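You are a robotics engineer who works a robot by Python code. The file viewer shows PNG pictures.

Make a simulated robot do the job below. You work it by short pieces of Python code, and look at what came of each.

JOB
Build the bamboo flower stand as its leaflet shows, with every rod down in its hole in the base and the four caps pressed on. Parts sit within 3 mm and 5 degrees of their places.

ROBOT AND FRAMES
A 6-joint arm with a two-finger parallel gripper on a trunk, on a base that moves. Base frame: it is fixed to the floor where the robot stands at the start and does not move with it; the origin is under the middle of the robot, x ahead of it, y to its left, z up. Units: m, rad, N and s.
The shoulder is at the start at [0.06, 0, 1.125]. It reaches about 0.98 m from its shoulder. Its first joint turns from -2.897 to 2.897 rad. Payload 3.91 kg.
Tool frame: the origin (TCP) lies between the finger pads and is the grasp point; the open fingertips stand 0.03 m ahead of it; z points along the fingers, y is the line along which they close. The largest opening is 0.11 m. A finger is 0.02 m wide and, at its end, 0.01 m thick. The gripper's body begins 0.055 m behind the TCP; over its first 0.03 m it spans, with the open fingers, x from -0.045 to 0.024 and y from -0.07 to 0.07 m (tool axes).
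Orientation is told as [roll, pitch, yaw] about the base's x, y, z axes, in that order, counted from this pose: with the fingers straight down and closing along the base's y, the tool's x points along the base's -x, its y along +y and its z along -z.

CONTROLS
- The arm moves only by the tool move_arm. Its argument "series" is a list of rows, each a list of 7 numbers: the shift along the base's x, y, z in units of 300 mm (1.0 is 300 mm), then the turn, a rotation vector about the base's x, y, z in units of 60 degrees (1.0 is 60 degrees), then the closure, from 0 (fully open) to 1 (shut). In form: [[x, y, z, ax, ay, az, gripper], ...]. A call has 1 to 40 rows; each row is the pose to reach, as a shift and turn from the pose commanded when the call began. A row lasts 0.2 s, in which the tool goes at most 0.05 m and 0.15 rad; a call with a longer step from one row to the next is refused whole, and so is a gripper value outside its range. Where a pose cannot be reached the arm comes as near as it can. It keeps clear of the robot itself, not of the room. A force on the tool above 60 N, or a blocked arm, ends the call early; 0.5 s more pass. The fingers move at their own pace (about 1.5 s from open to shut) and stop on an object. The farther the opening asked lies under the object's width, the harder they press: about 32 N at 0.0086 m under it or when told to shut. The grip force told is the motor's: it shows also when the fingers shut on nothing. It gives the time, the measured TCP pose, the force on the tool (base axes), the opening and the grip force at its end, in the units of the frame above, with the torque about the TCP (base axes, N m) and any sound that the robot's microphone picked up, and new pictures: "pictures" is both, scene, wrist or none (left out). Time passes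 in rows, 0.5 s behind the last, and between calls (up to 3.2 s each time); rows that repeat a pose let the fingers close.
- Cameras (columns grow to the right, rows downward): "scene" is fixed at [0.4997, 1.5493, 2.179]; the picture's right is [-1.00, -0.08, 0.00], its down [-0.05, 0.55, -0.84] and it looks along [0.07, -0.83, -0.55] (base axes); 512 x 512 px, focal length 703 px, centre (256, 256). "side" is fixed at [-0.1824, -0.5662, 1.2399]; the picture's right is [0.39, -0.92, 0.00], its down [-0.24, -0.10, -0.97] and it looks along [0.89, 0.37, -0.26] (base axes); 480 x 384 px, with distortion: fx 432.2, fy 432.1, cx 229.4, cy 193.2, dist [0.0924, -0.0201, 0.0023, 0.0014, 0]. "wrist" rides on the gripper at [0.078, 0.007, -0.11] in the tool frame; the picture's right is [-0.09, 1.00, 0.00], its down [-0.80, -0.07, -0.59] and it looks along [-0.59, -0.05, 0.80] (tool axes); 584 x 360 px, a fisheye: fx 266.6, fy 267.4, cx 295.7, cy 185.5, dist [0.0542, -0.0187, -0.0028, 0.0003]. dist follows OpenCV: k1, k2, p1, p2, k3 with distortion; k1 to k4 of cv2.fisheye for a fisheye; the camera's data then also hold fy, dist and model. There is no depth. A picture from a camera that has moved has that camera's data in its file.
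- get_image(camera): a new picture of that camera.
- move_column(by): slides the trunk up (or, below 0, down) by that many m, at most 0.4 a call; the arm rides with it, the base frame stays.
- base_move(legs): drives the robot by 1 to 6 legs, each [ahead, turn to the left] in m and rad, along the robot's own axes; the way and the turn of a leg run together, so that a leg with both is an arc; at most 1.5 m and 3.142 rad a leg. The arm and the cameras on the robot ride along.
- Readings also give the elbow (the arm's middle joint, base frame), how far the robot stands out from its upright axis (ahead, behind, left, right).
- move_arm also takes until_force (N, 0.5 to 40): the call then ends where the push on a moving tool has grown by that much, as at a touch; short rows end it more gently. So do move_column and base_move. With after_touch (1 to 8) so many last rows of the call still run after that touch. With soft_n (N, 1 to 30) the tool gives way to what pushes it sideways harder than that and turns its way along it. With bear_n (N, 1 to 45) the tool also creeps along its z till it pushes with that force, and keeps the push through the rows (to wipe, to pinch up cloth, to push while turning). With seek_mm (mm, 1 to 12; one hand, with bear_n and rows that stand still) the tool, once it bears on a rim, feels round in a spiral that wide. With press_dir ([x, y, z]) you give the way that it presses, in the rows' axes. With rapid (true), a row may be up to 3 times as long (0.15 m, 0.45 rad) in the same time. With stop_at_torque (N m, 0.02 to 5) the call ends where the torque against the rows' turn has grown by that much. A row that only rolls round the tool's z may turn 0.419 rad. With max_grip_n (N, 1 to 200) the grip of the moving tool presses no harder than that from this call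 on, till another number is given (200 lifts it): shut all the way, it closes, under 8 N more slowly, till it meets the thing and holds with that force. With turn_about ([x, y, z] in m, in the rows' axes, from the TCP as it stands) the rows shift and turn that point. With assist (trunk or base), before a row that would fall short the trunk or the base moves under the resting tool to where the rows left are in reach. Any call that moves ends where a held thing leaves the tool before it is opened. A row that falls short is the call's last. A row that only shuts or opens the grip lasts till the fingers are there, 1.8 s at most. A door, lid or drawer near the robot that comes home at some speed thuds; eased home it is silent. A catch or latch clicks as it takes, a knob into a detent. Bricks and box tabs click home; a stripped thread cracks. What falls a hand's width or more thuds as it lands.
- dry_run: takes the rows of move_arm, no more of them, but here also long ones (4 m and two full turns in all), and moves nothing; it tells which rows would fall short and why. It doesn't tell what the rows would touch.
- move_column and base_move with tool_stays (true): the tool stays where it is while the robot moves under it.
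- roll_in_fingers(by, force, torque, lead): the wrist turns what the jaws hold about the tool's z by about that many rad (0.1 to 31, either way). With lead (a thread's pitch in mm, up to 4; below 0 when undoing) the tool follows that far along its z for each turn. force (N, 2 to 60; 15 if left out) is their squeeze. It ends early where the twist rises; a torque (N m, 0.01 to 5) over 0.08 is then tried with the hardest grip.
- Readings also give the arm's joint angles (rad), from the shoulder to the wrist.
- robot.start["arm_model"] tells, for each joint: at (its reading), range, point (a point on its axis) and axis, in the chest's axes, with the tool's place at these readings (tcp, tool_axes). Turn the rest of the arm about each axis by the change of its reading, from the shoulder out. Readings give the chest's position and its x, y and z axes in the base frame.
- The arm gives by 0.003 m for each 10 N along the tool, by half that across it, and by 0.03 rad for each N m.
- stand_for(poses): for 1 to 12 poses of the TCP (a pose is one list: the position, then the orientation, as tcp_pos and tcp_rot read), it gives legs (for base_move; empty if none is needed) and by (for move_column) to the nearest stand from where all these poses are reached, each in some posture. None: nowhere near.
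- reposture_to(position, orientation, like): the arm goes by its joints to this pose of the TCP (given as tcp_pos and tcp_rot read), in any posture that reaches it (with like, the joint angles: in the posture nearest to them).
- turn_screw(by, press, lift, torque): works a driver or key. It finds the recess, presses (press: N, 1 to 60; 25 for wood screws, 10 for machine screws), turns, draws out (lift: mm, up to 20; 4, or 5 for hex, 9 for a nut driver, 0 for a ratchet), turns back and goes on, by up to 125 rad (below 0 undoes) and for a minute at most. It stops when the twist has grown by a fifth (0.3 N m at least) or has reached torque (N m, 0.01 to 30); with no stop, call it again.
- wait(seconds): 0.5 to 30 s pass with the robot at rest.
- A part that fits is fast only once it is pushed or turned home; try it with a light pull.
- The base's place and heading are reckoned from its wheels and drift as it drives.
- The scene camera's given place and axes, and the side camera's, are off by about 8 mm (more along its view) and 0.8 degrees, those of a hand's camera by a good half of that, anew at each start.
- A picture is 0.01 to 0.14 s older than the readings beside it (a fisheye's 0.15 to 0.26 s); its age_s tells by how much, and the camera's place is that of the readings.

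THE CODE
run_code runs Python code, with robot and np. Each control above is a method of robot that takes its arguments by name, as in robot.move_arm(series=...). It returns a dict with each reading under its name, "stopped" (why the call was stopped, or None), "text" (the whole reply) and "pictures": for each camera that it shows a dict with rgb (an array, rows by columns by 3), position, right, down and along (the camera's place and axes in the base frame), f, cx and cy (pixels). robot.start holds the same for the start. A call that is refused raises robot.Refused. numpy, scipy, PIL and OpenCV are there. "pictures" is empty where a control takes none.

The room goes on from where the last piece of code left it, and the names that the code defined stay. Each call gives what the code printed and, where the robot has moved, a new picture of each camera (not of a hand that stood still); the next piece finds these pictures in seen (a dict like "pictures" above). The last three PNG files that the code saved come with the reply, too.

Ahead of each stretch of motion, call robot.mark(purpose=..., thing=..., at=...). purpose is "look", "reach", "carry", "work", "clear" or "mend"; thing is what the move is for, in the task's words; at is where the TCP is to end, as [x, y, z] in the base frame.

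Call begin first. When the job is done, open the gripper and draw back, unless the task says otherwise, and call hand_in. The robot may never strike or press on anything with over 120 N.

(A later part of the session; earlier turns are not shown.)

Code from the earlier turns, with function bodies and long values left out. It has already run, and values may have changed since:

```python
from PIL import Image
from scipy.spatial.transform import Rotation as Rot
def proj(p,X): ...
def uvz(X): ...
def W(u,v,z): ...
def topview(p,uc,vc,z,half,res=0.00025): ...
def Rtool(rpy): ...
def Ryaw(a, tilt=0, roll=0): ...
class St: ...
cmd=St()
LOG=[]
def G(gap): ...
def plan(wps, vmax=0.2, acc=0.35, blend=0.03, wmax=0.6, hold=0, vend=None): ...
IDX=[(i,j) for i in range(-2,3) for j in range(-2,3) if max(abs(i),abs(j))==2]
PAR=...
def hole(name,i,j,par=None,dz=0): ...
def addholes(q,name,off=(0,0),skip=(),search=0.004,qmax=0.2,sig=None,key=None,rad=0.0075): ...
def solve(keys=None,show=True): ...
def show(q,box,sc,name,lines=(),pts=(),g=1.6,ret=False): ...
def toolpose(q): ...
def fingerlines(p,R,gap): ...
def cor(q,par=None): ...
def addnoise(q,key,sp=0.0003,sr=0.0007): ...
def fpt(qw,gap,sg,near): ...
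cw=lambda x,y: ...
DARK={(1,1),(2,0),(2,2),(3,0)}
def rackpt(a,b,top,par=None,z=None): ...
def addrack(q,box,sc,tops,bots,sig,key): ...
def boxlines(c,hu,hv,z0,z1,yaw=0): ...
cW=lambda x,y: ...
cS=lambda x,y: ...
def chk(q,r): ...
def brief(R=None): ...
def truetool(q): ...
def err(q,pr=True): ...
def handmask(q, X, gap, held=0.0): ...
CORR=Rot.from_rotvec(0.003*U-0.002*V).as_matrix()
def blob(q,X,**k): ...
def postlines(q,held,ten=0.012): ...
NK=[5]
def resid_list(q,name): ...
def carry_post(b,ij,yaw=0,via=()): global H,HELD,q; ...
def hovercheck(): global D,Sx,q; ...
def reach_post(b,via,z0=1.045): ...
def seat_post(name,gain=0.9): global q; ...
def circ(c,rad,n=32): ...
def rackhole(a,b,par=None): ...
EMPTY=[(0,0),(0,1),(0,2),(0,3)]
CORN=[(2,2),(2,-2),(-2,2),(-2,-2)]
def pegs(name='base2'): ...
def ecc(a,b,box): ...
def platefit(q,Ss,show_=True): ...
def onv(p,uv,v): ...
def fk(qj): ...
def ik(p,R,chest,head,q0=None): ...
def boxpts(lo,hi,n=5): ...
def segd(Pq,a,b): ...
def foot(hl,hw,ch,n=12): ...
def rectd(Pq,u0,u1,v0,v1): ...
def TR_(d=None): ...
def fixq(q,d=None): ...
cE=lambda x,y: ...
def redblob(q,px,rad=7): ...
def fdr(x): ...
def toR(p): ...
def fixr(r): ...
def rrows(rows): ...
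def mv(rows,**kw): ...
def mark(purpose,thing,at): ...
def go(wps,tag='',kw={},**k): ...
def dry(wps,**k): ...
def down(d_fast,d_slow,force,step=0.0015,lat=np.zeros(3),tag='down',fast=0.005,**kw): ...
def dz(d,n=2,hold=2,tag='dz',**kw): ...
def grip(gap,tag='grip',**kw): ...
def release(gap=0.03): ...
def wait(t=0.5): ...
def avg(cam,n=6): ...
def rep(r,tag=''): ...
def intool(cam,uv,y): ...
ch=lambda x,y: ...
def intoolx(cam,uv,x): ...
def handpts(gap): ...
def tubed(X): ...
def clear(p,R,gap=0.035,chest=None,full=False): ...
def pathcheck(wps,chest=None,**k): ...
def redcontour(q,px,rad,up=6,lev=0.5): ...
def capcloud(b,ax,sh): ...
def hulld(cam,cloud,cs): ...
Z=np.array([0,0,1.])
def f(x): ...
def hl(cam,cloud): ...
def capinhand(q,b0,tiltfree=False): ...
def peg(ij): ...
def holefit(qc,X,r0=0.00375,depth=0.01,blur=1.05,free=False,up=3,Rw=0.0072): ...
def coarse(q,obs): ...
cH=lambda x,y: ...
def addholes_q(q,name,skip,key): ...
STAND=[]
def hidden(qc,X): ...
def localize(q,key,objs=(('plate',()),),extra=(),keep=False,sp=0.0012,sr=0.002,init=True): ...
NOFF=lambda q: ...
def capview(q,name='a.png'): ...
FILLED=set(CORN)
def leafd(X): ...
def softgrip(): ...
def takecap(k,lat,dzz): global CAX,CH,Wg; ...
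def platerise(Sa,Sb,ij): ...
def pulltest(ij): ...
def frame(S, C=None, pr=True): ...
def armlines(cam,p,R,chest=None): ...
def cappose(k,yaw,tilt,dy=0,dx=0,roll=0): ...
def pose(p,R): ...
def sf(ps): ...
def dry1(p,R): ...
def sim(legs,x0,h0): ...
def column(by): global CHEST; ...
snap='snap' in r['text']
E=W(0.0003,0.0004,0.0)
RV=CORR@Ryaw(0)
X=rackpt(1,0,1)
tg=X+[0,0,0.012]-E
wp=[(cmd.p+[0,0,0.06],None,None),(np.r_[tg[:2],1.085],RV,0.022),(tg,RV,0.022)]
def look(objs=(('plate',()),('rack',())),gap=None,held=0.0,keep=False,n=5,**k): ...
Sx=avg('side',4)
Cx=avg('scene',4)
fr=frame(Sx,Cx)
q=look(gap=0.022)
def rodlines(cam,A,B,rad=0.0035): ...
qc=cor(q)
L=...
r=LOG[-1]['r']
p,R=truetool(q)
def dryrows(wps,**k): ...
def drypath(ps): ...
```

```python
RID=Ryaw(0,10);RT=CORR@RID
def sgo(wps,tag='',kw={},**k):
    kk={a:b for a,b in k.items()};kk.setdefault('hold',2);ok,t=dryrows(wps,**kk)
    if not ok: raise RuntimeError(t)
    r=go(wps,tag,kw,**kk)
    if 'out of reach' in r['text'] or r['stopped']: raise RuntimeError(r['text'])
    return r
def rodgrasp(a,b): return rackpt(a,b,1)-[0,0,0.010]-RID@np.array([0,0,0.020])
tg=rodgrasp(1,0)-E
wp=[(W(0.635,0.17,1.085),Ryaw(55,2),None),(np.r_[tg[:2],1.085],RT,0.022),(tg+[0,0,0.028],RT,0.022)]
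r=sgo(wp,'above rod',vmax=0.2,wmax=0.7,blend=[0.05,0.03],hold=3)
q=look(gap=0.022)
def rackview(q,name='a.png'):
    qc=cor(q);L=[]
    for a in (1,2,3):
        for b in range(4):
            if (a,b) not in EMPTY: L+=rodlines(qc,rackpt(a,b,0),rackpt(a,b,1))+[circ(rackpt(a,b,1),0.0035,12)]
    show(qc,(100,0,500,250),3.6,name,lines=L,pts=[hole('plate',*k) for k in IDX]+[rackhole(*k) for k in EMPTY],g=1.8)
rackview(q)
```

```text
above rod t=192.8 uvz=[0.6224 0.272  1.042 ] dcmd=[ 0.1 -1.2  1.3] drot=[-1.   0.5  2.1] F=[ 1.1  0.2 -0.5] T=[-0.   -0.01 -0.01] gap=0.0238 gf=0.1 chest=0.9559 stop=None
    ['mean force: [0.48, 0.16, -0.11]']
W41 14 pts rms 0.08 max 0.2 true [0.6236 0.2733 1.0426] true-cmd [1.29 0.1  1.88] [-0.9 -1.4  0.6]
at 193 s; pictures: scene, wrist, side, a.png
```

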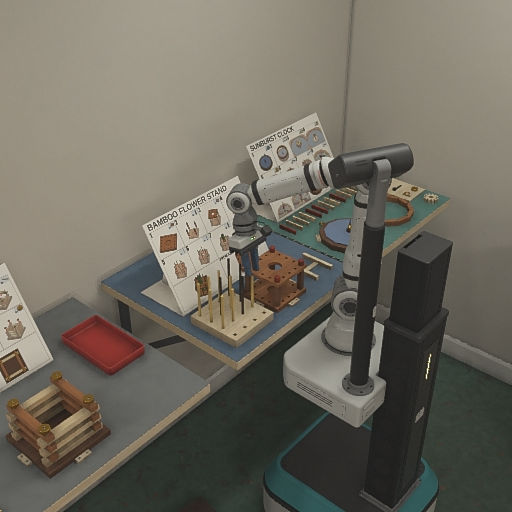

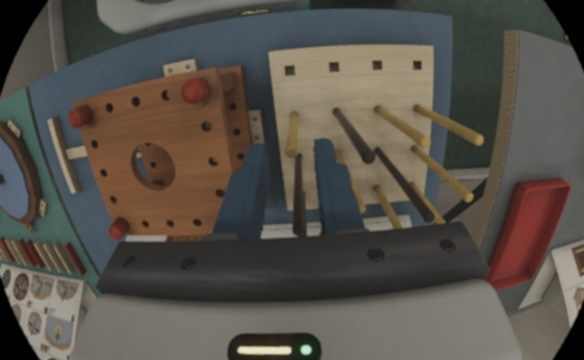

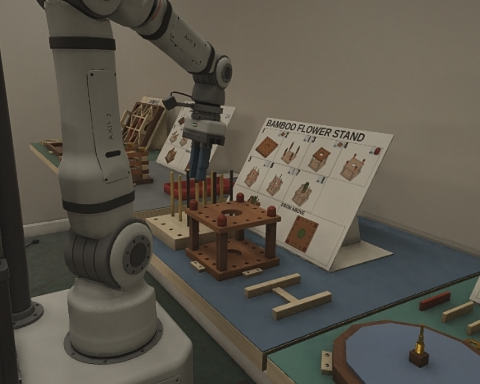

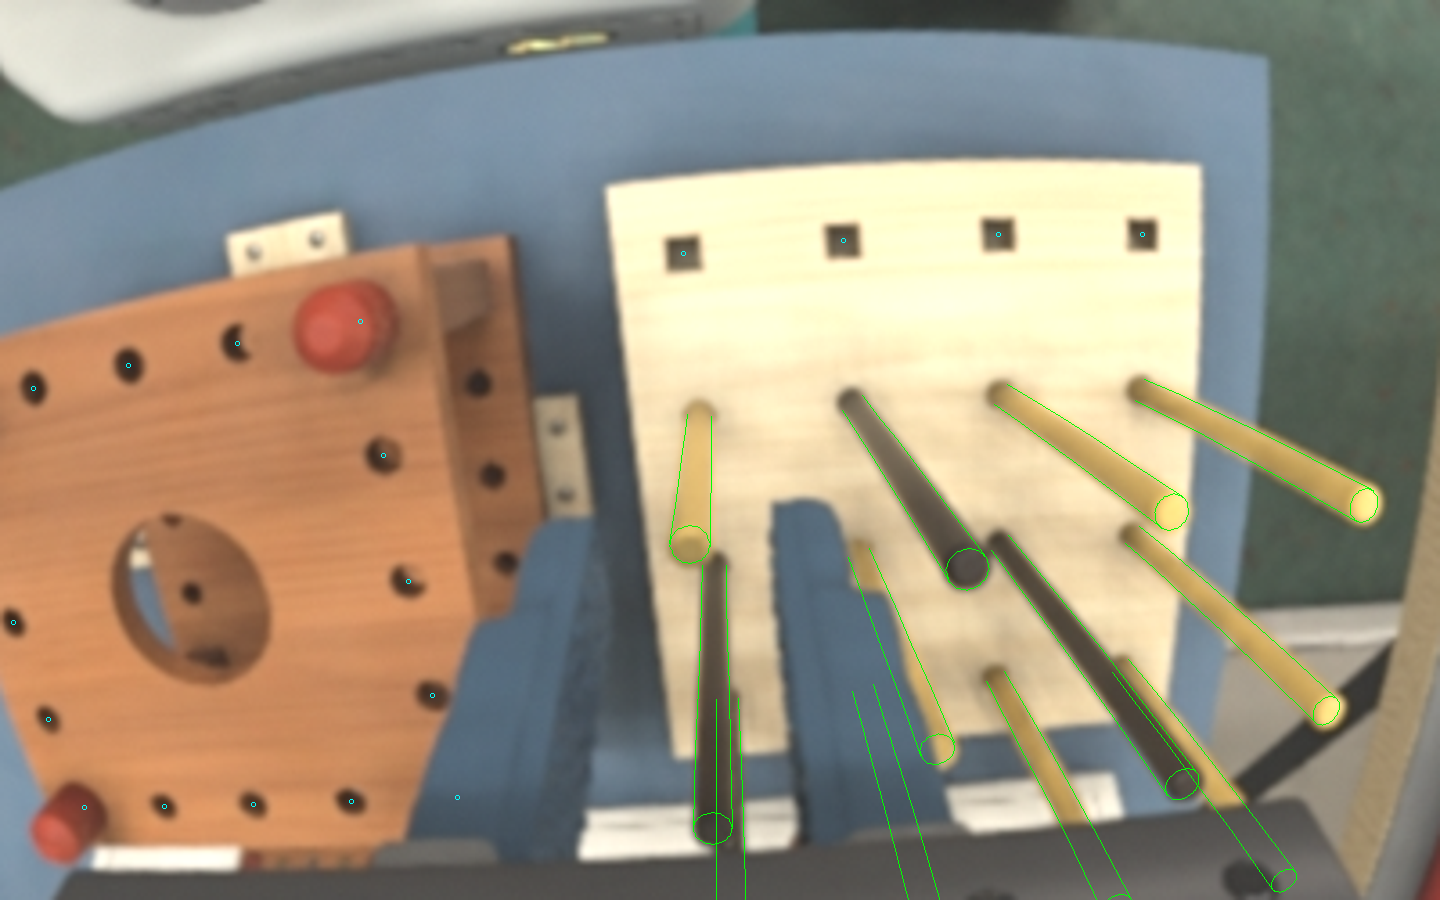

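```python
cmd.p=cmd.p+W(0.0010,0,0.0017);E=W(0.0003,0.0001,0.0002)
for a in (1,2,3):
    for b in range(4): PAR[f't{a}{b}']*=0.6
tg=rodgrasp(1,0)-E
r=sgo([(tg,RT,0.020)],'at rod',vmax=0.08,hold=0)
def rodgrip():
    r=mv([[0,0,0,0,0,0,G(0.012)],[0,0,0,0,0,0,G(0.004)],[0,0,0,0,0,0,G(0.004)]],max_grip_n=6);cmd.gap=0.004;rep(r,'grip');return r
r=rodgrip()
q=look(gap=0.007,held=0.0);p,R=truetool(q);qc=cor(q)
RTOP=(rackpt(1,0,1)-p)@R;RAX=-Z@R;print(RTOP*1000,RAX)
show(qc,(250,90,340,200),8,'a.png',lines=rodlines(qc,rackpt(1,0,0),rackpt(1,0,1))+[circ(rackpt(1,0,1),0.0035,12),circ(rackhole(1,0),0.0042,12)],g=2.0)
```

```text
at rod t=194.3 uvz=[0.6217 0.2731 1.0127] dcmd=[-0.8 -0.3  0.2] drot=[-3.   0.5  2.5] F=[0.5 0.6 0.8] T=[ 0.03 -0.02 -0.01] gap=0.0218 gf=0.0 chest=0.9559 stop=None
grip t=195.9 uvz=[0.6218 0.2732 1.013 ] dcmd=[-0.7 -0.2  0.5] drot=[-3.   0.5  2.5] F=[ 0.6 -0.1  0.8] T=[-0.03 -0.01 -0.01] gap=0.007 gf=12.6 chest=0.9559 stop=None
    ['mean force: [0.07, 0.07, -0.01]']
W42 12 pts rms 0.08 max 0.19 true [0.623  0.2742 1.0123] true-cmd [ 0.52  0.83 -0.24] [-1.4 -1.2  0.9]
[ 2.0652 -0.7427  9.7511] [-0.1705 -0.0016  0.9854]
at 196 s; pictures: scene, wrist, side, a.png
```

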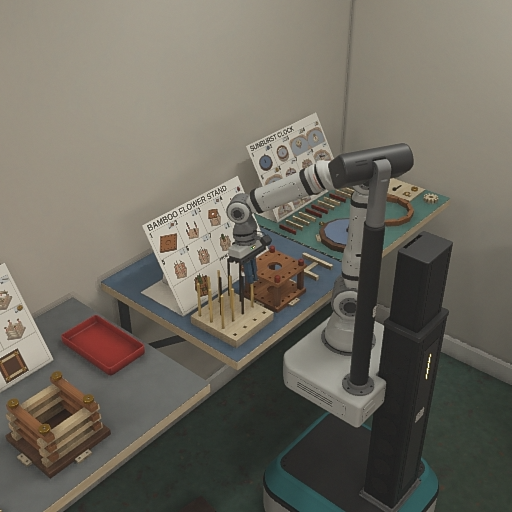

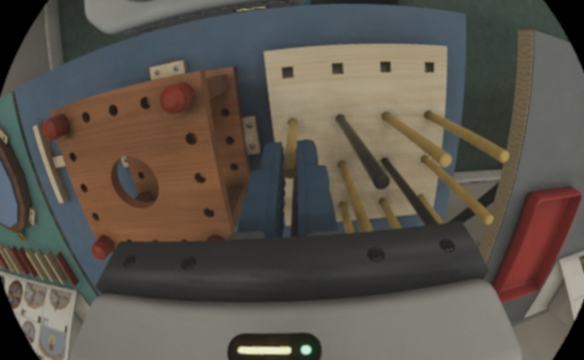

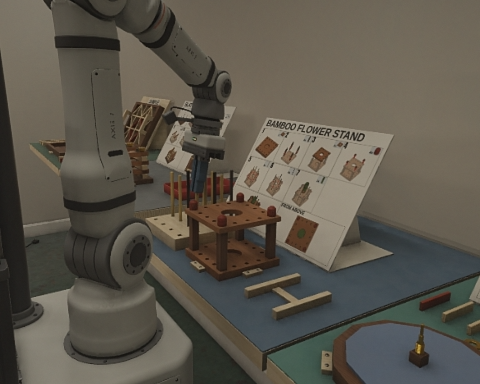

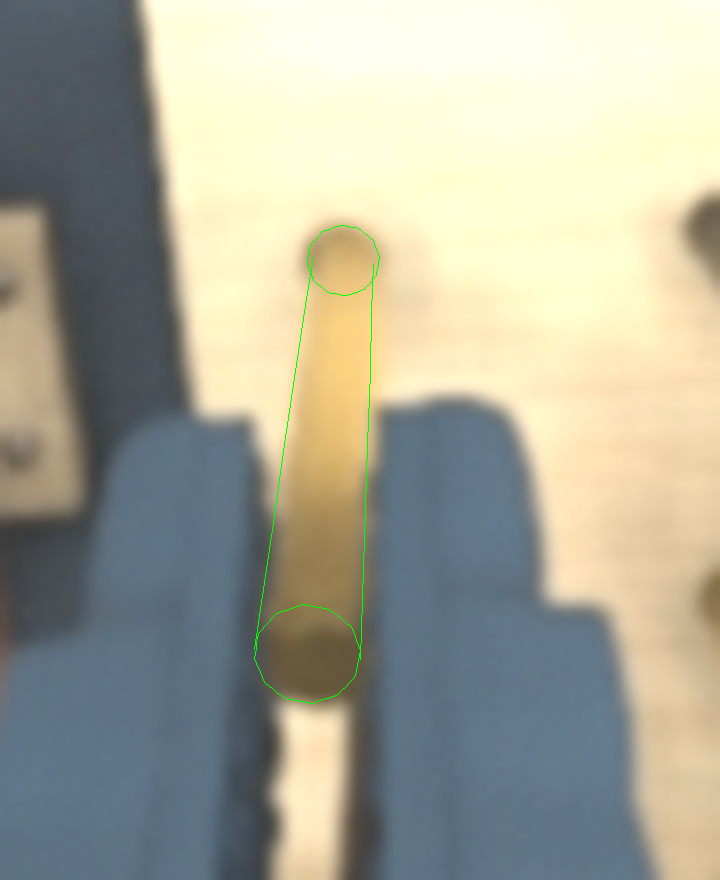

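```python
PLACED={}
def obstacles(skip=None):
    O=[(rackpt(a,b,1),0.0035) for a in (1,2,3) for b in range(4) if (a,b) not in EMPTY and (a,b)!=skip]
    O+=[(hole('plate',*k,dz=0.020),0.009) for k in CORN]+[(np.r_[hole('plate',*k)[:2],z],0.0035) for k,z in PLACED.items()]
    return O
def tipclear(tips,O,h0):
    m=1
    for t in tips:
        for X,rad in O: m=min(m,np.hypot(max(np.linalg.norm(t[:2]-X[:2])-rad-0.0035,0),max(t[2]-X[2],0)))
        a=uvz(t)[0];m=min(m,np.hypot(max(max(abs(a[0]-PAR['plate'][0]),abs(a[1]-PAR['plate'][1]))-0.0755,0),max(t[2]-PAR['plate'][2],0))+(0.01 if np.linalg.norm(t[:2]-tips[-1][:2])<0.003 else 0))
        if t[2]<0.896 and np.linalg.norm(t[:2]-h0[:2])>0.0004: m=0
    return m
def dense(wps,**k):
    k=dict(k);k['vmax']=0.03;k['wmax']=0.1;rows,_=plan(wps,**k);return np.array([cmd.p+np.array(a[:3])*0.3 for a in rows])
def carryplan(off,tg,src):
    # off: tip relative to TCP (world); tg: TCP at hover
    best=None;O=obstacles(src)
    for h in (0.992,1.005,1.02,1.035,1.05):
        for bl0 in (0.06,0.04,0.02):
            z=h-off[2];wp=[(np.r_[cmd.p[:2],z],None,None),(np.r_[tg[:2],z],None,None),(tg,None,None)];bl=[bl0,0.025]
            if tipclear(dense(wp,blend=bl)+off,O,cmd.p+off)>=0.009: return wp,bl,h
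    raise RuntimeError('no path')
RL=0.140;RTOP[1]=0.0;K=(1,-2);H=hole('plate',*K);tipT=RTOP+RAX*RL;off=RID@tipT
tg=H+[0,0,0.006]-off-E;EMPTY.append((1,0))
wp,bl,h=carryplan(off,tg,(1,0));print(h,bl)
mark('carry','first light rod',tg-[0,0,0.1])
r=sgo(wp,'rod hover',vmax=0.2,blend=bl,hold=3)
q=look(gap=0.0,held=0.0,n=6);Sx=avg('side',4)
def rodview(q,Sx,top,ax,L_,H,name='a.png'):
    p,R=truetool(q);qc=cor(q);sc=cor(Sx);A=p+R@top;B=p+R@(top+ax*L_);c=proj(sc,H)[0].astype(int)
    a=show(qc,(260,95,325,200),8,None,lines=rodlines(qc,A,B)+[circ(A,0.0035,12),circ(B,0.0035,12),circ(H,0.0042,12)],g=2.0,ret=True)
    b=show(sc,(c[0]-25,c[1]-72,c[0]+25,c[1]+12),10,None,lines=rodlines(sc,A,B)+[circ(B,0.0035,12)],pts=[hole('plate',*k) for k in IDX],g=1.7,ret=True)
    c_=show(sc,(c[0]-15,c[1]-32,c[0]+15,c[1]+10),20,None,pts=[H,B],g=1.7,ret=True)
    Image.fromarray(np.hstack([a,b,c_])).save(name);print('tip-hole',(uvz(B-H)[0]*1000).round(2),'top-hole',(uvz(A-H)[0]*1000).round(2))
rodview(q,Sx,RTOP,RAX,RL,H)
```

```text
0.992 [0.06, 0.025]
rod hover t=199.6 uvz=[0.6639 0.0924 1.1208] dcmd=[-2.6  0.9 -0.4] drot=[-3.   0.5  2.5] F=[ 0.5 -0.2  0.1] T=[ 0.    0.   -0.02] gap=0.0069 gf=12.4 chest=0.9559 stop=None
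    ['mean force: [-0.02, 0.25, -0.1]']
W43 15 pts rms 0.17 max 0.6 true [0.6662 0.0934 1.1212] true-cmd [-0.2   1.81 -0.  ] [-0.9 -0.3  0.9]
tip-hole [-0.16  2.02  5.79] top-hole [ -0.03   1.94 145.79]
at 200 s; pictures: scene, wrist, side, a.png
```

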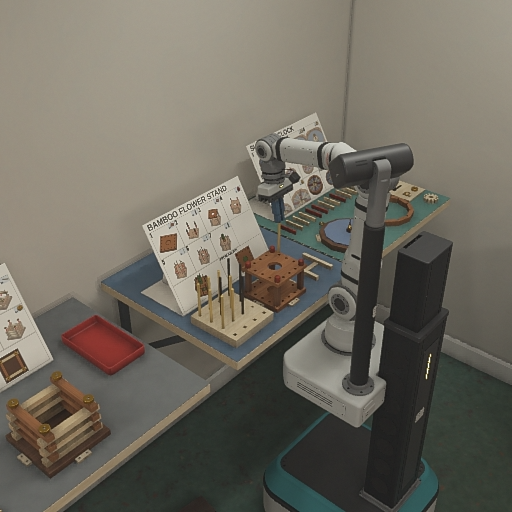

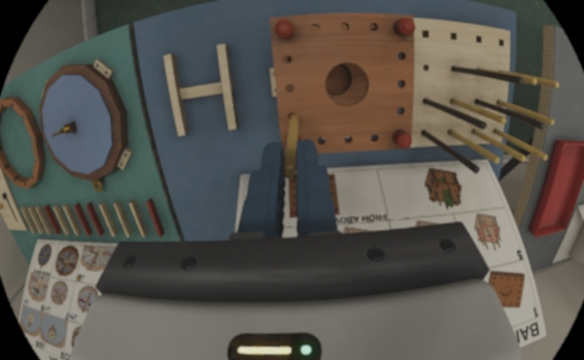

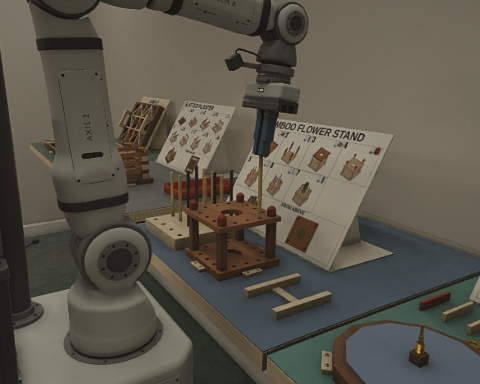

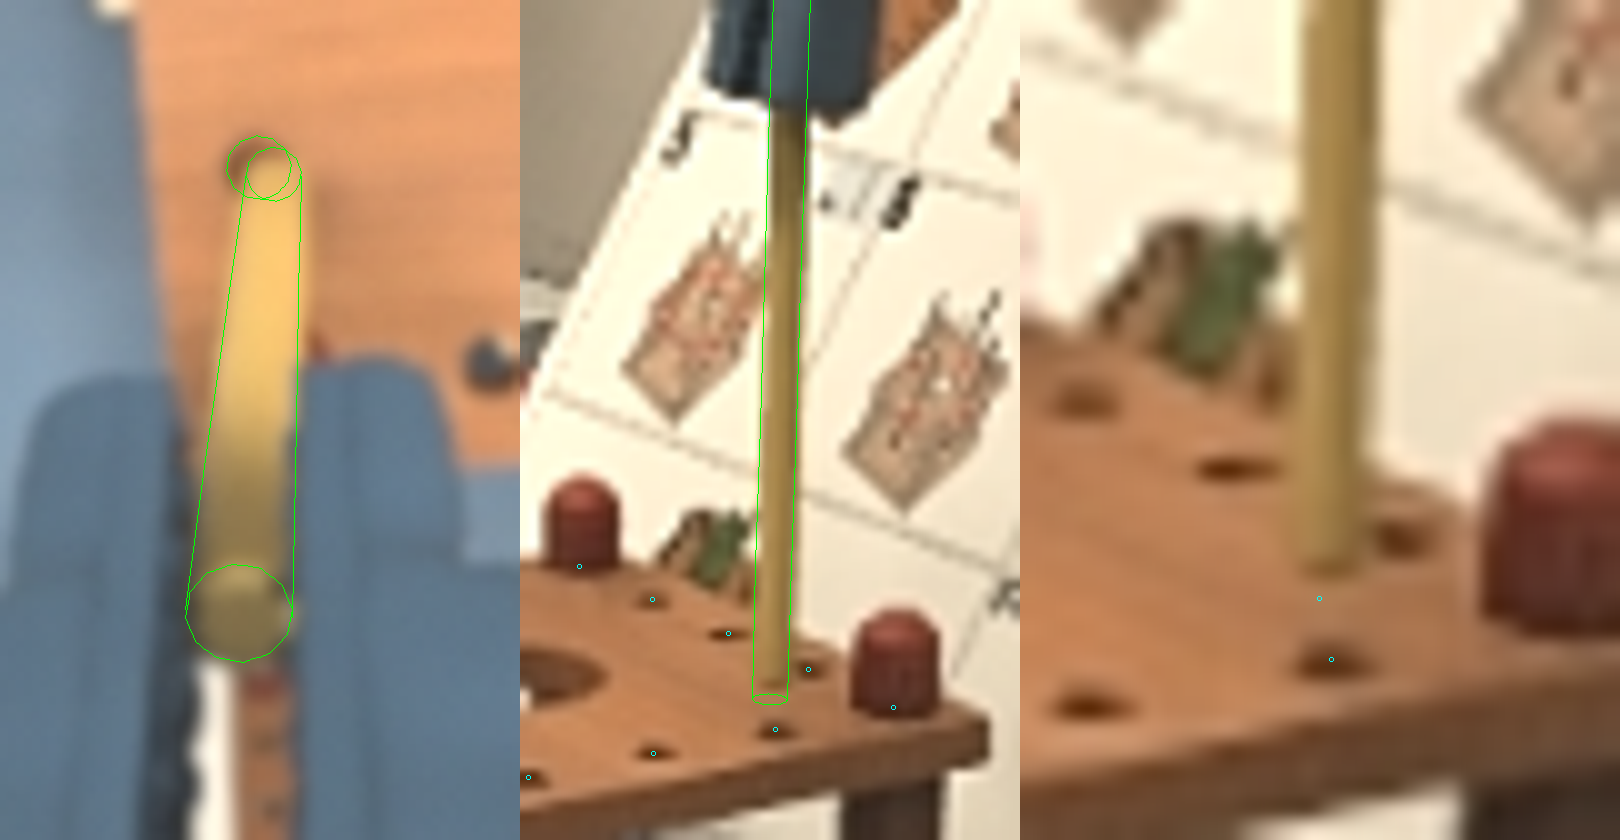

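```python
import inspect
print(cmd.p, uvz(cmd.p), cmd.gap, RL, RTOP, RAX, E)
```

```text
[ 0.5968 -0.3104  1.1212] [[0.6665 0.0916 1.1212]] 0.004 0.14 [0.0021 0.     0.0098] [-0.1705 -0.0016  0.9854] [ 0.0003 -0.0001  0.0002]
at 200 s; pictures: none, as the robot has not moved
```

```python
RL=0.137
q=look(gap=0);Sx=avg('side',8)
rodview(q,Sx,RTOP,RAX,RL,H)
p,R=truetool(q);print(uvz(p),uvz(cmd.p),(R@RAX))
Image.fromarray(np.clip(q['rgb']*1.7,0,255).astype(np.uint8)).resize((1168,720),Image.BICUBIC).save('b.png')
Image.fromarray(np.clip(Sx['rgb']*1.5,0,255).astype(np.uint8)).resize((960,768),Image.BICUBIC).save('c.png')
```

```text
W44 15 pts rms 0.17 max 0.62 true [0.6662 0.0934 1.1212] true-cmd [-0.21  1.81  0.03] [-0.9 -0.3  1. ]
tip-hole [-0.16  2.01  8.82] top-hole [ -0.04   1.94 145.82]
[[0.6662 0.0934 1.1212]] [[0.6665 0.0916 1.1212]] [-0.0004  0.0009 -1.    ]
at 200 s; pictures: a.png, b.png, c.png
```

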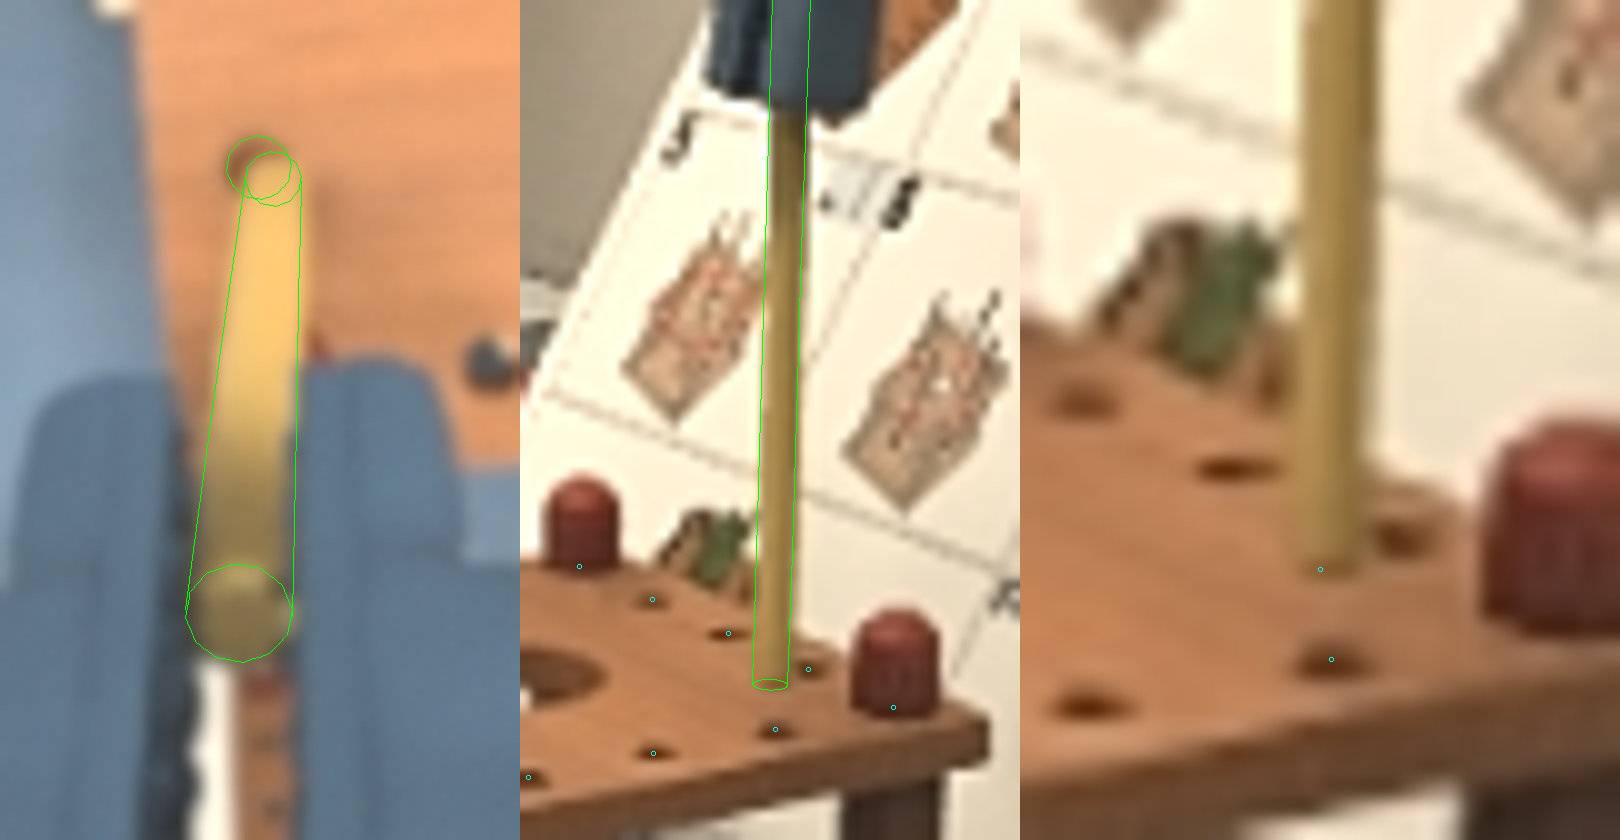

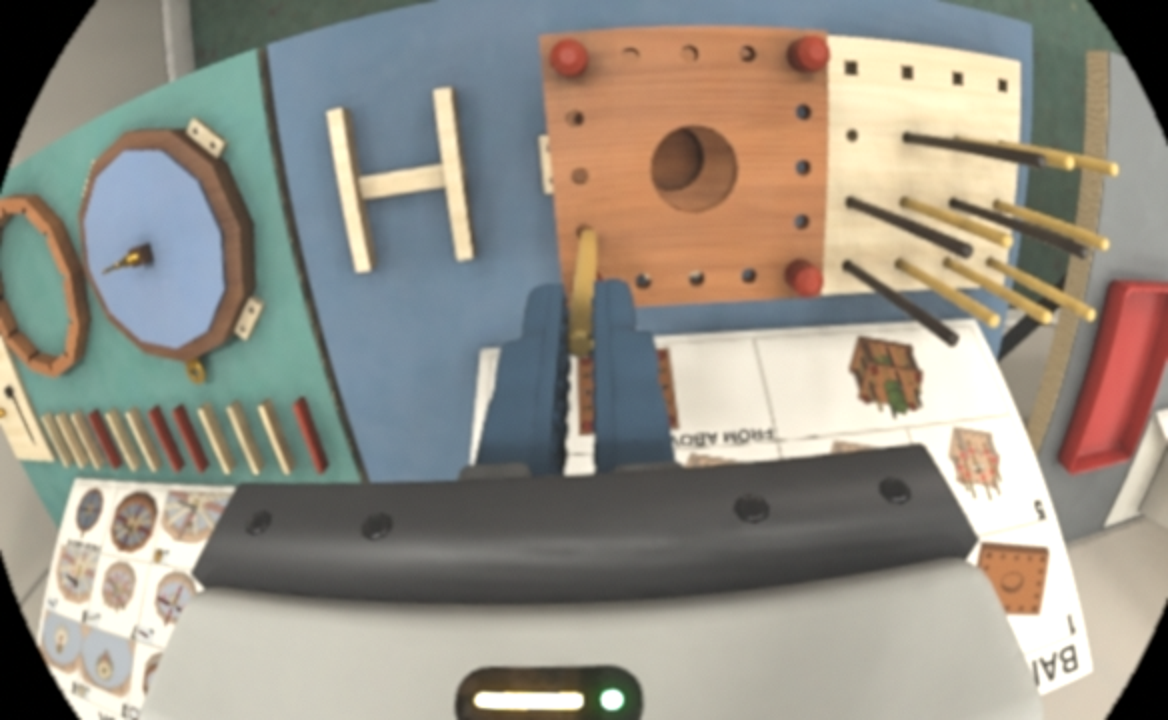

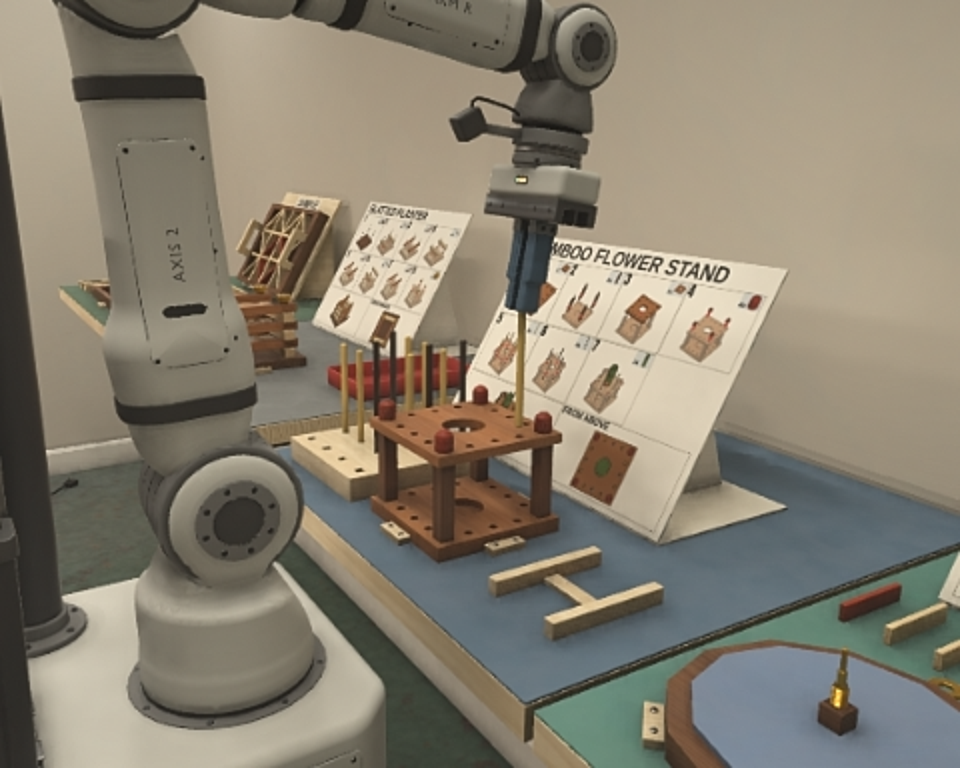

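```python
def feed(lat,h0,force=3.5,extra=0.004,tag='feed',depth=0.010,start=None,**kw):
    # h0: tip height over the plate's top; goes through the plate and into the base
    zt=PAR['plate'][2]+h0;zb=PAR['base2'][2];zp=PAR['plate'][2]
    key=[(zp+0.003,0.003),(zp-0.004,0.0015),(zb+0.004,0.005),(zb-0.003,0.0018),(zb-depth+0.002,0.003),(zb-depth-extra,0.0015)]
    zs=[];z=zt;nl=None
    for ze,st in key:
        if ze>=z-1e-4: continue
        n=int(np.ceil((z-ze)/st-1e-6));zs+=list(np.linspace(z,ze,n+1)[1:]);z=ze
        if nl is None: nl=len(zs)
    rows=[[float(x) for x in np.r_[(lat*min(1,(k+1)/nl)+[0,0,z-zt])/0.3,0,0,0,G(cmd.gap)]] for k,z in enumerate(zs)]
    assert len(rows)<=40,len(rows)
    p0=cmd.p.copy();r=mv(rows,until_force=force,**kw)
    if r['stopped'] is None: cmd.p=cmd.p+lat+[0,0,zs[-1]-zt]
    else: cmd.p=np.r_[(cmd.p+lat)[:2],r['tcp_pos'][2]]
    rep(r,tag);print('tip z ~',round(zt+cmd.p[2]-p0[2],4));return r
K=(1,-2)
lat=W(-0.00085,-0.0020,0)
mark('work','light rod',cmd.p+lat+[0,0,-0.109])
r=feed(lat,0.0088)
print(r['text'])
Sx=avg('side',8);q=avg('wrist',5)
Image.fromarray(np.clip(Sx['rgb'][170:300,160:310]*1.7,0,255).astype(np.uint8)).resize((1050,910),Image.BICUBIC).save('c.png')
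```

```text
feed t=206.7 uvz=[0.6645 0.0899 1.0137] dcmd=[-1.1  0.3  0. ] drot=[-3.   0.5  2.5] F=[0.1 0.3 1.4] T=[0.02 0.02 0.03] gap=0.0069 gf=13.0 chest=0.9559 stop=stopped in row 33: the force on the tool changed by as much as was asked; the commanded pose now lies on the row's line, as far along as the tool got
tip z ~ 0.8675
t: 206.7
tcp_pos: [0.5885, -0.3148, 1.0137]
tcp_rot: [0.0, 0.173, -0.63]
contact_force: [0.3, 0.2, 1.4]
wrist_torque: [0.03, 0.0, 0.03]
finger_gap: 0.0069
grasp_force: 13.0
joint angles: [0.059, -0.126, 0.0, 2.192, -0.01, 1.25, -0.07]
elbow: [0.3542, -0.1126, 1.3603]
joints allow a turn about the tool's z of: [2.967, -2.793]
trunk travel left (down, up): [-0.382, 0.228]
robot x, y, heading: [0.3169, -0.0858, -0.643]
stands out: [0.437, 0.26, 0.263, 0.263]
chest position: [0.3168, -0.0858, 0.9559]
chest axes: [[0.7993, -0.6009, 0.0], [0.6009, 0.7993, 0.0], [0.0, 0.0, 1.0]]
stopped in row 33: the force on the tool changed by as much as was asked; the commanded pose now lies on the row's line, as far along as the tool got
at 207 s; pictures: scene, wrist, side, c.png
```

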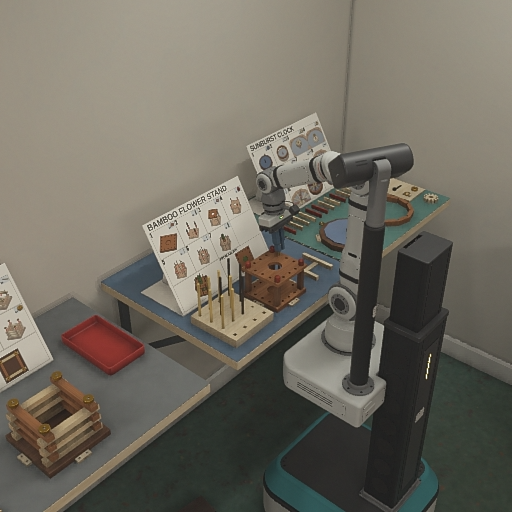

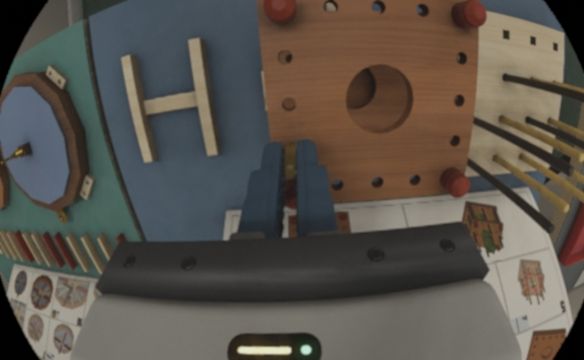

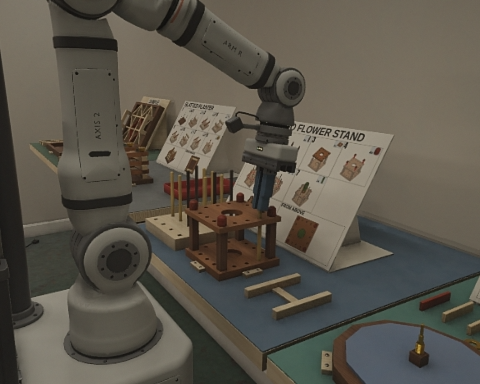

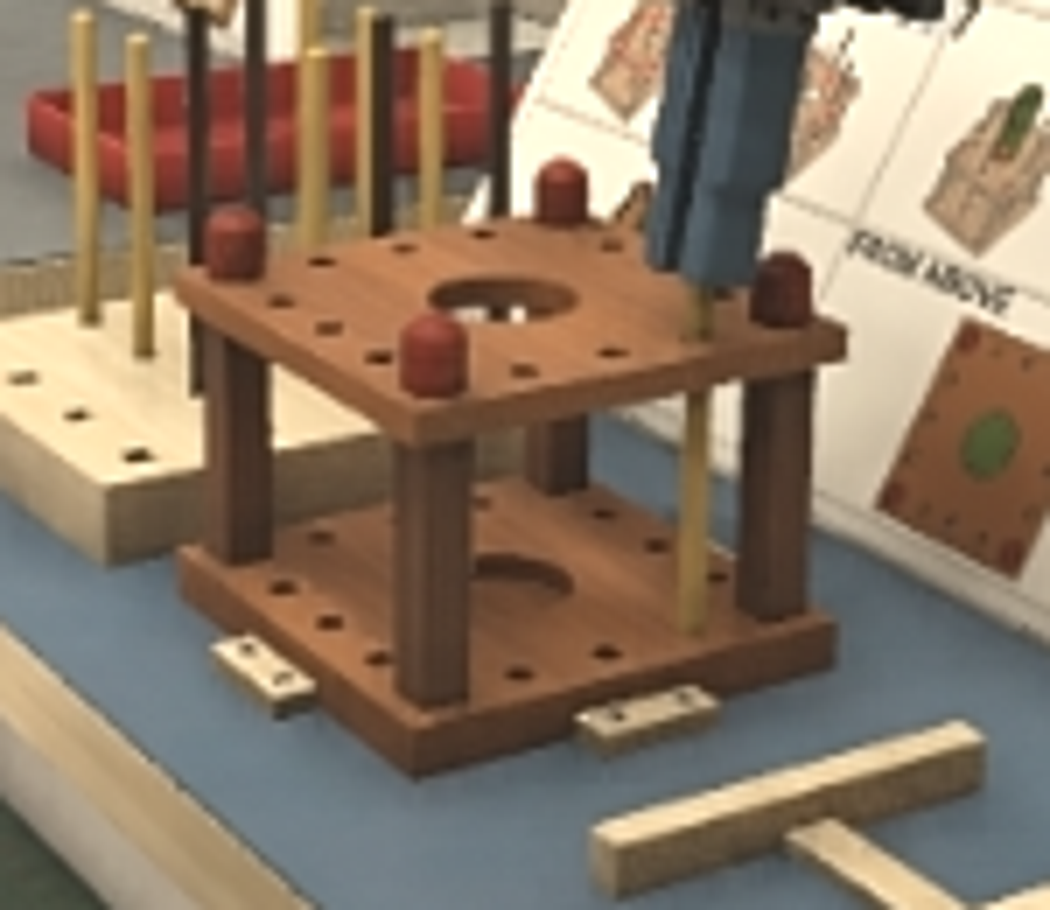

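```python
def seated(K,top):
    FILLED.add(K);PLACED[K]=top;STAND.append((hole('plate',*K),top-PAR['plate'][2],0.0035))
def nextrod(a,b,og=0.022,zt=1.075,what='light rod',prev='light rod'):
    tg=rodgrasp(a,b)-E
    wp=[(np.r_[cmd.p[:2],zt],None,og if og==0.022 else og),(np.r_[tg[:2],zt],RT,0.022),(tg,None,None)]
    mark('clear',prev,cmd.p);release(og)
    mark('reach',what,tg)
    sgo(wp,'reach',blend=[0.03,0.03],hold=2)
seated((1,-2),1.005)
print(STAND[-1],cmd.R@RT.T)
nextrod(2,1)
q=look(gap=0.022);rackview(q)
p,R=truetool(q);print('top in tool',((rackpt(2,1,1)-p)@R*1000).round(2))
```

```text
(array([ 0.5936, -0.3082,  0.9661]), np.float64(0.03887579845353262), 0.0035) [[ 1. -0. -0.]
 [-0.  1.  0.]
 [-0.  0.  1.]]
release t=207.2 uvz=[0.6644 0.09   1.0135] dcmd=[-1.2  0.4 -0.2] drot=[-3.   0.5  2.5] F=[0.3 0.1 0.3] T=[-0.03 -0.01  0.03] gap=0.022 gf=0.0 chest=0.9559 stop=None
    ['mean force: [-0.21, -0.03, 0.16]']
reach t=210.7 uvz=[0.6644 0.3174 1.0111] dcmd=[-3.4 -0.5 -1.4] drot=[-1.   0.5  2.1] F=[ 0.6 -0.3  0.5] T=[-0.02  0.01 -0.03] gap=0.022 gf=0.0 chest=0.9559 stop=None
    ['mean force: [0.06, 0.52, -0.12]']
W45 14 pts rms 0.13 max 0.35 true [0.6658 0.3193 1.012 ] true-cmd [-2.04  1.43 -0.55] [-1.7  0.1  2.2]
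top in tool [-0.42 -1.34  9.01]
at 211 s; pictures: scene, wrist, side, a.png
```

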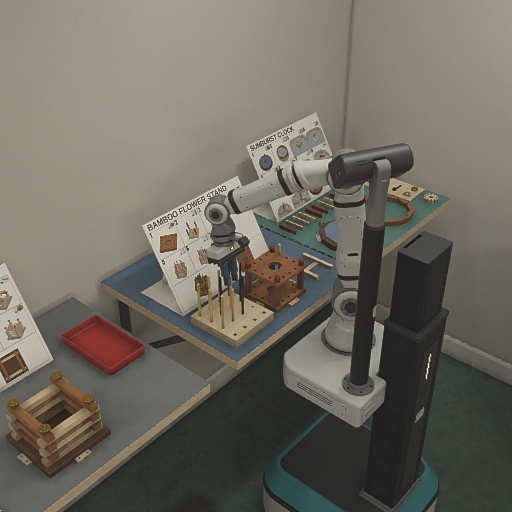

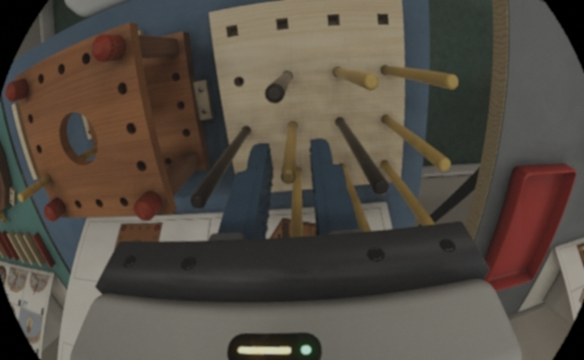

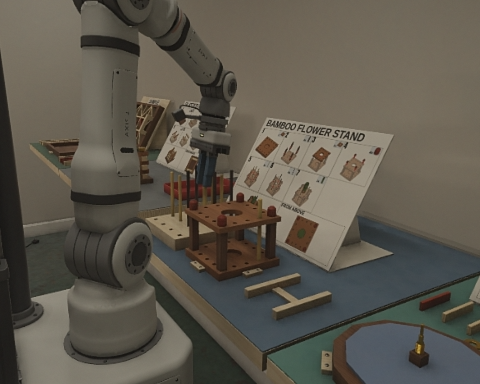

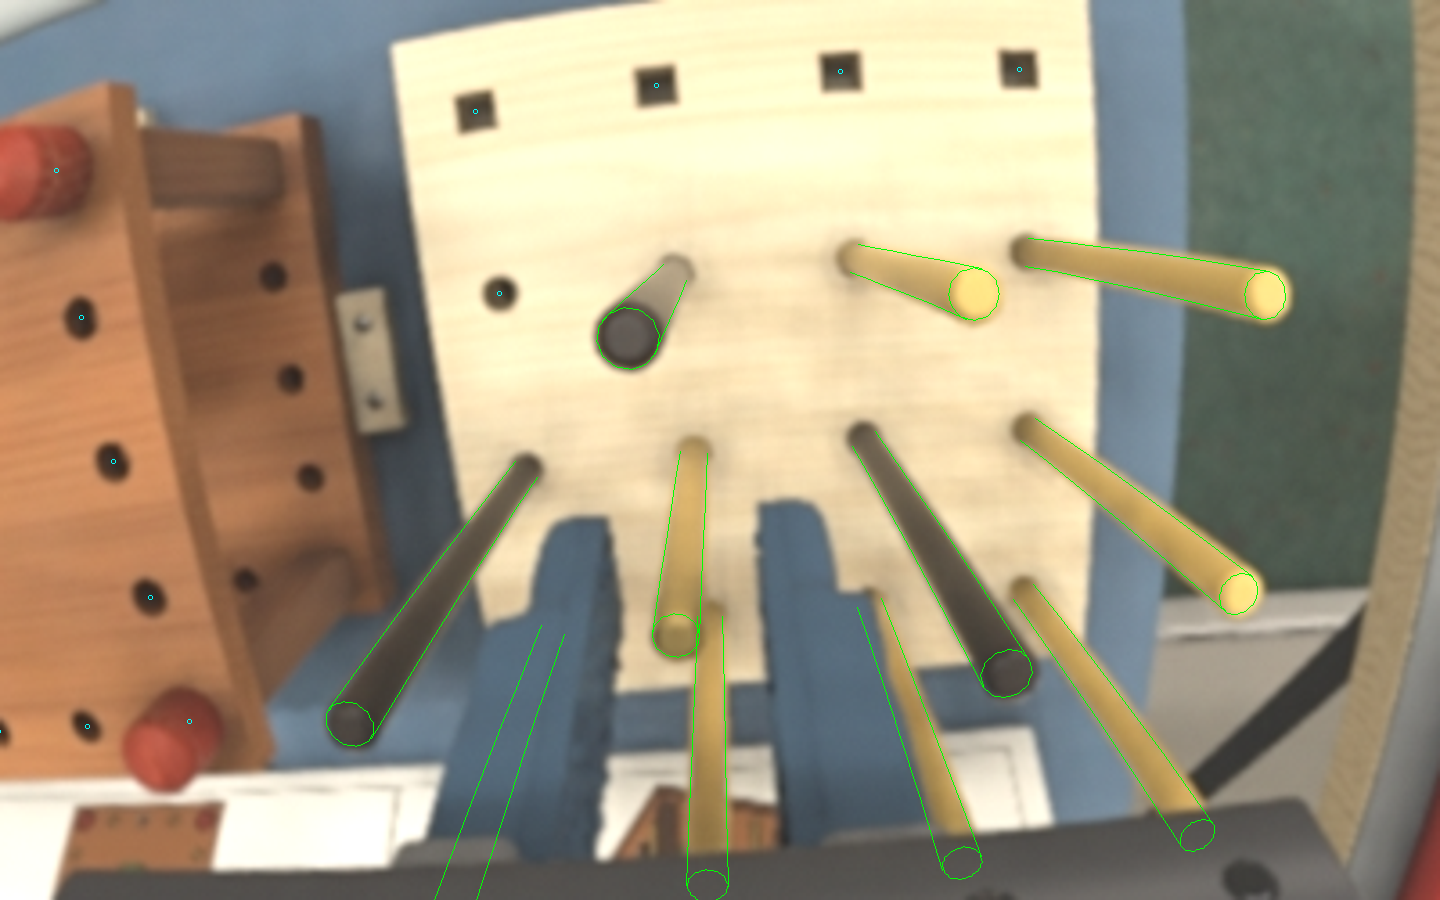

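```python
E=W(-0.0004,0.0016,0)
def takerod(a,b,K_,hov=0.006):
    global RTOP,RAX,RL,H,K,q,Sx
    K=K_;dark=(a,b) in DARK;what='dark rod' if dark else 'light rod'
    RL=0.1565 if dark else 0.137
    r=rodgrip()
    assert 0.0055<r['finger_gap']<0.008,r['finger_gap']
    q=look(gap=0.007);p,R=truetool(q)
    RTOP=(rackpt(a,b,1)-p)@R;print('RTOP',(RTOP*1000).round(2));RTOP[1]=0
    bot=(rackpt(a,b,0)-p)@R;RAX=bot-RTOP;RAX/=np.linalg.norm(RAX);print('RAX',RAX.round(4),(-Z@R).round(4))
    RAX[1]=0;RAX/=np.linalg.norm(RAX)
    H=hole('plate',*K);off=RID@(RTOP+RAX*RL);tg=H+[0,0,hov]-off-E
    EMPTY.append((a,b));wp,bl,h=carryplan(off,tg,(a,b));print('tip height',h)
    mark('carry',what,tg);sgo(wp,'carry',blend=bl,hold=3)
    q=look(gap=0);Sx=avg('side',8);rodview(q,Sx,RTOP,RAX,RL,H)
print(Z,RID.round(3))
takerod(2,1,(-1,-2))
```

```text
[0. 0. 1.] [[-0.804  0.578 -0.142]
 [ 0.569  0.816  0.1  ]
 [ 0.174  0.    -0.985]]
grip t=212.3 uvz=[0.6646 0.3174 1.0107] dcmd=[-3.2 -0.5 -1.8] drot=[-4.   0.5  2.7] F=[-0.1  0.   0.2] T=[-0.09 -0.02 -0.02] gap=0.0067 gf=21.2 chest=0.9559 stop=None
    ['mean force: [-0.16, -0.16, -0.05]']
W46 14 pts rms 0.13 max 0.3 true [0.6658 0.3193 1.0117] true-cmd [-1.98  1.38 -0.76] [-3.4 -0.3  2. ]
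RTOP [-0.32 -1.28  8.81]
RAX [-0.1743 -0.0105  0.9846] [-0.1714  0.0004  0.9852]
tip height 1.035
carry t=216.6 uvz=[0.606  0.09   1.1174] dcmd=[-0.1 -0.3 -0.5] drot=[1.9 0.5 1.6] F=[ 0.6 -0.2  0.5] T=[ 0.03 -0.02  0.  ] gap=0.0067 gf=21.3 chest=0.9559 stop=None
    ['mean force: [-0.21, -0.4, 0.08]']
W47 14 pts rms 0.09 max 0.27 true [0.6069 0.0908 1.1176] true-cmd [ 0.82  0.57 -0.23] [-1.2 -2.7  1.5]
tip-hole [ 1.91 -0.76  5.77] top-hole [  1.17  -1.01 142.76]
at 217 s; pictures: scene, wrist, side, a.png
```

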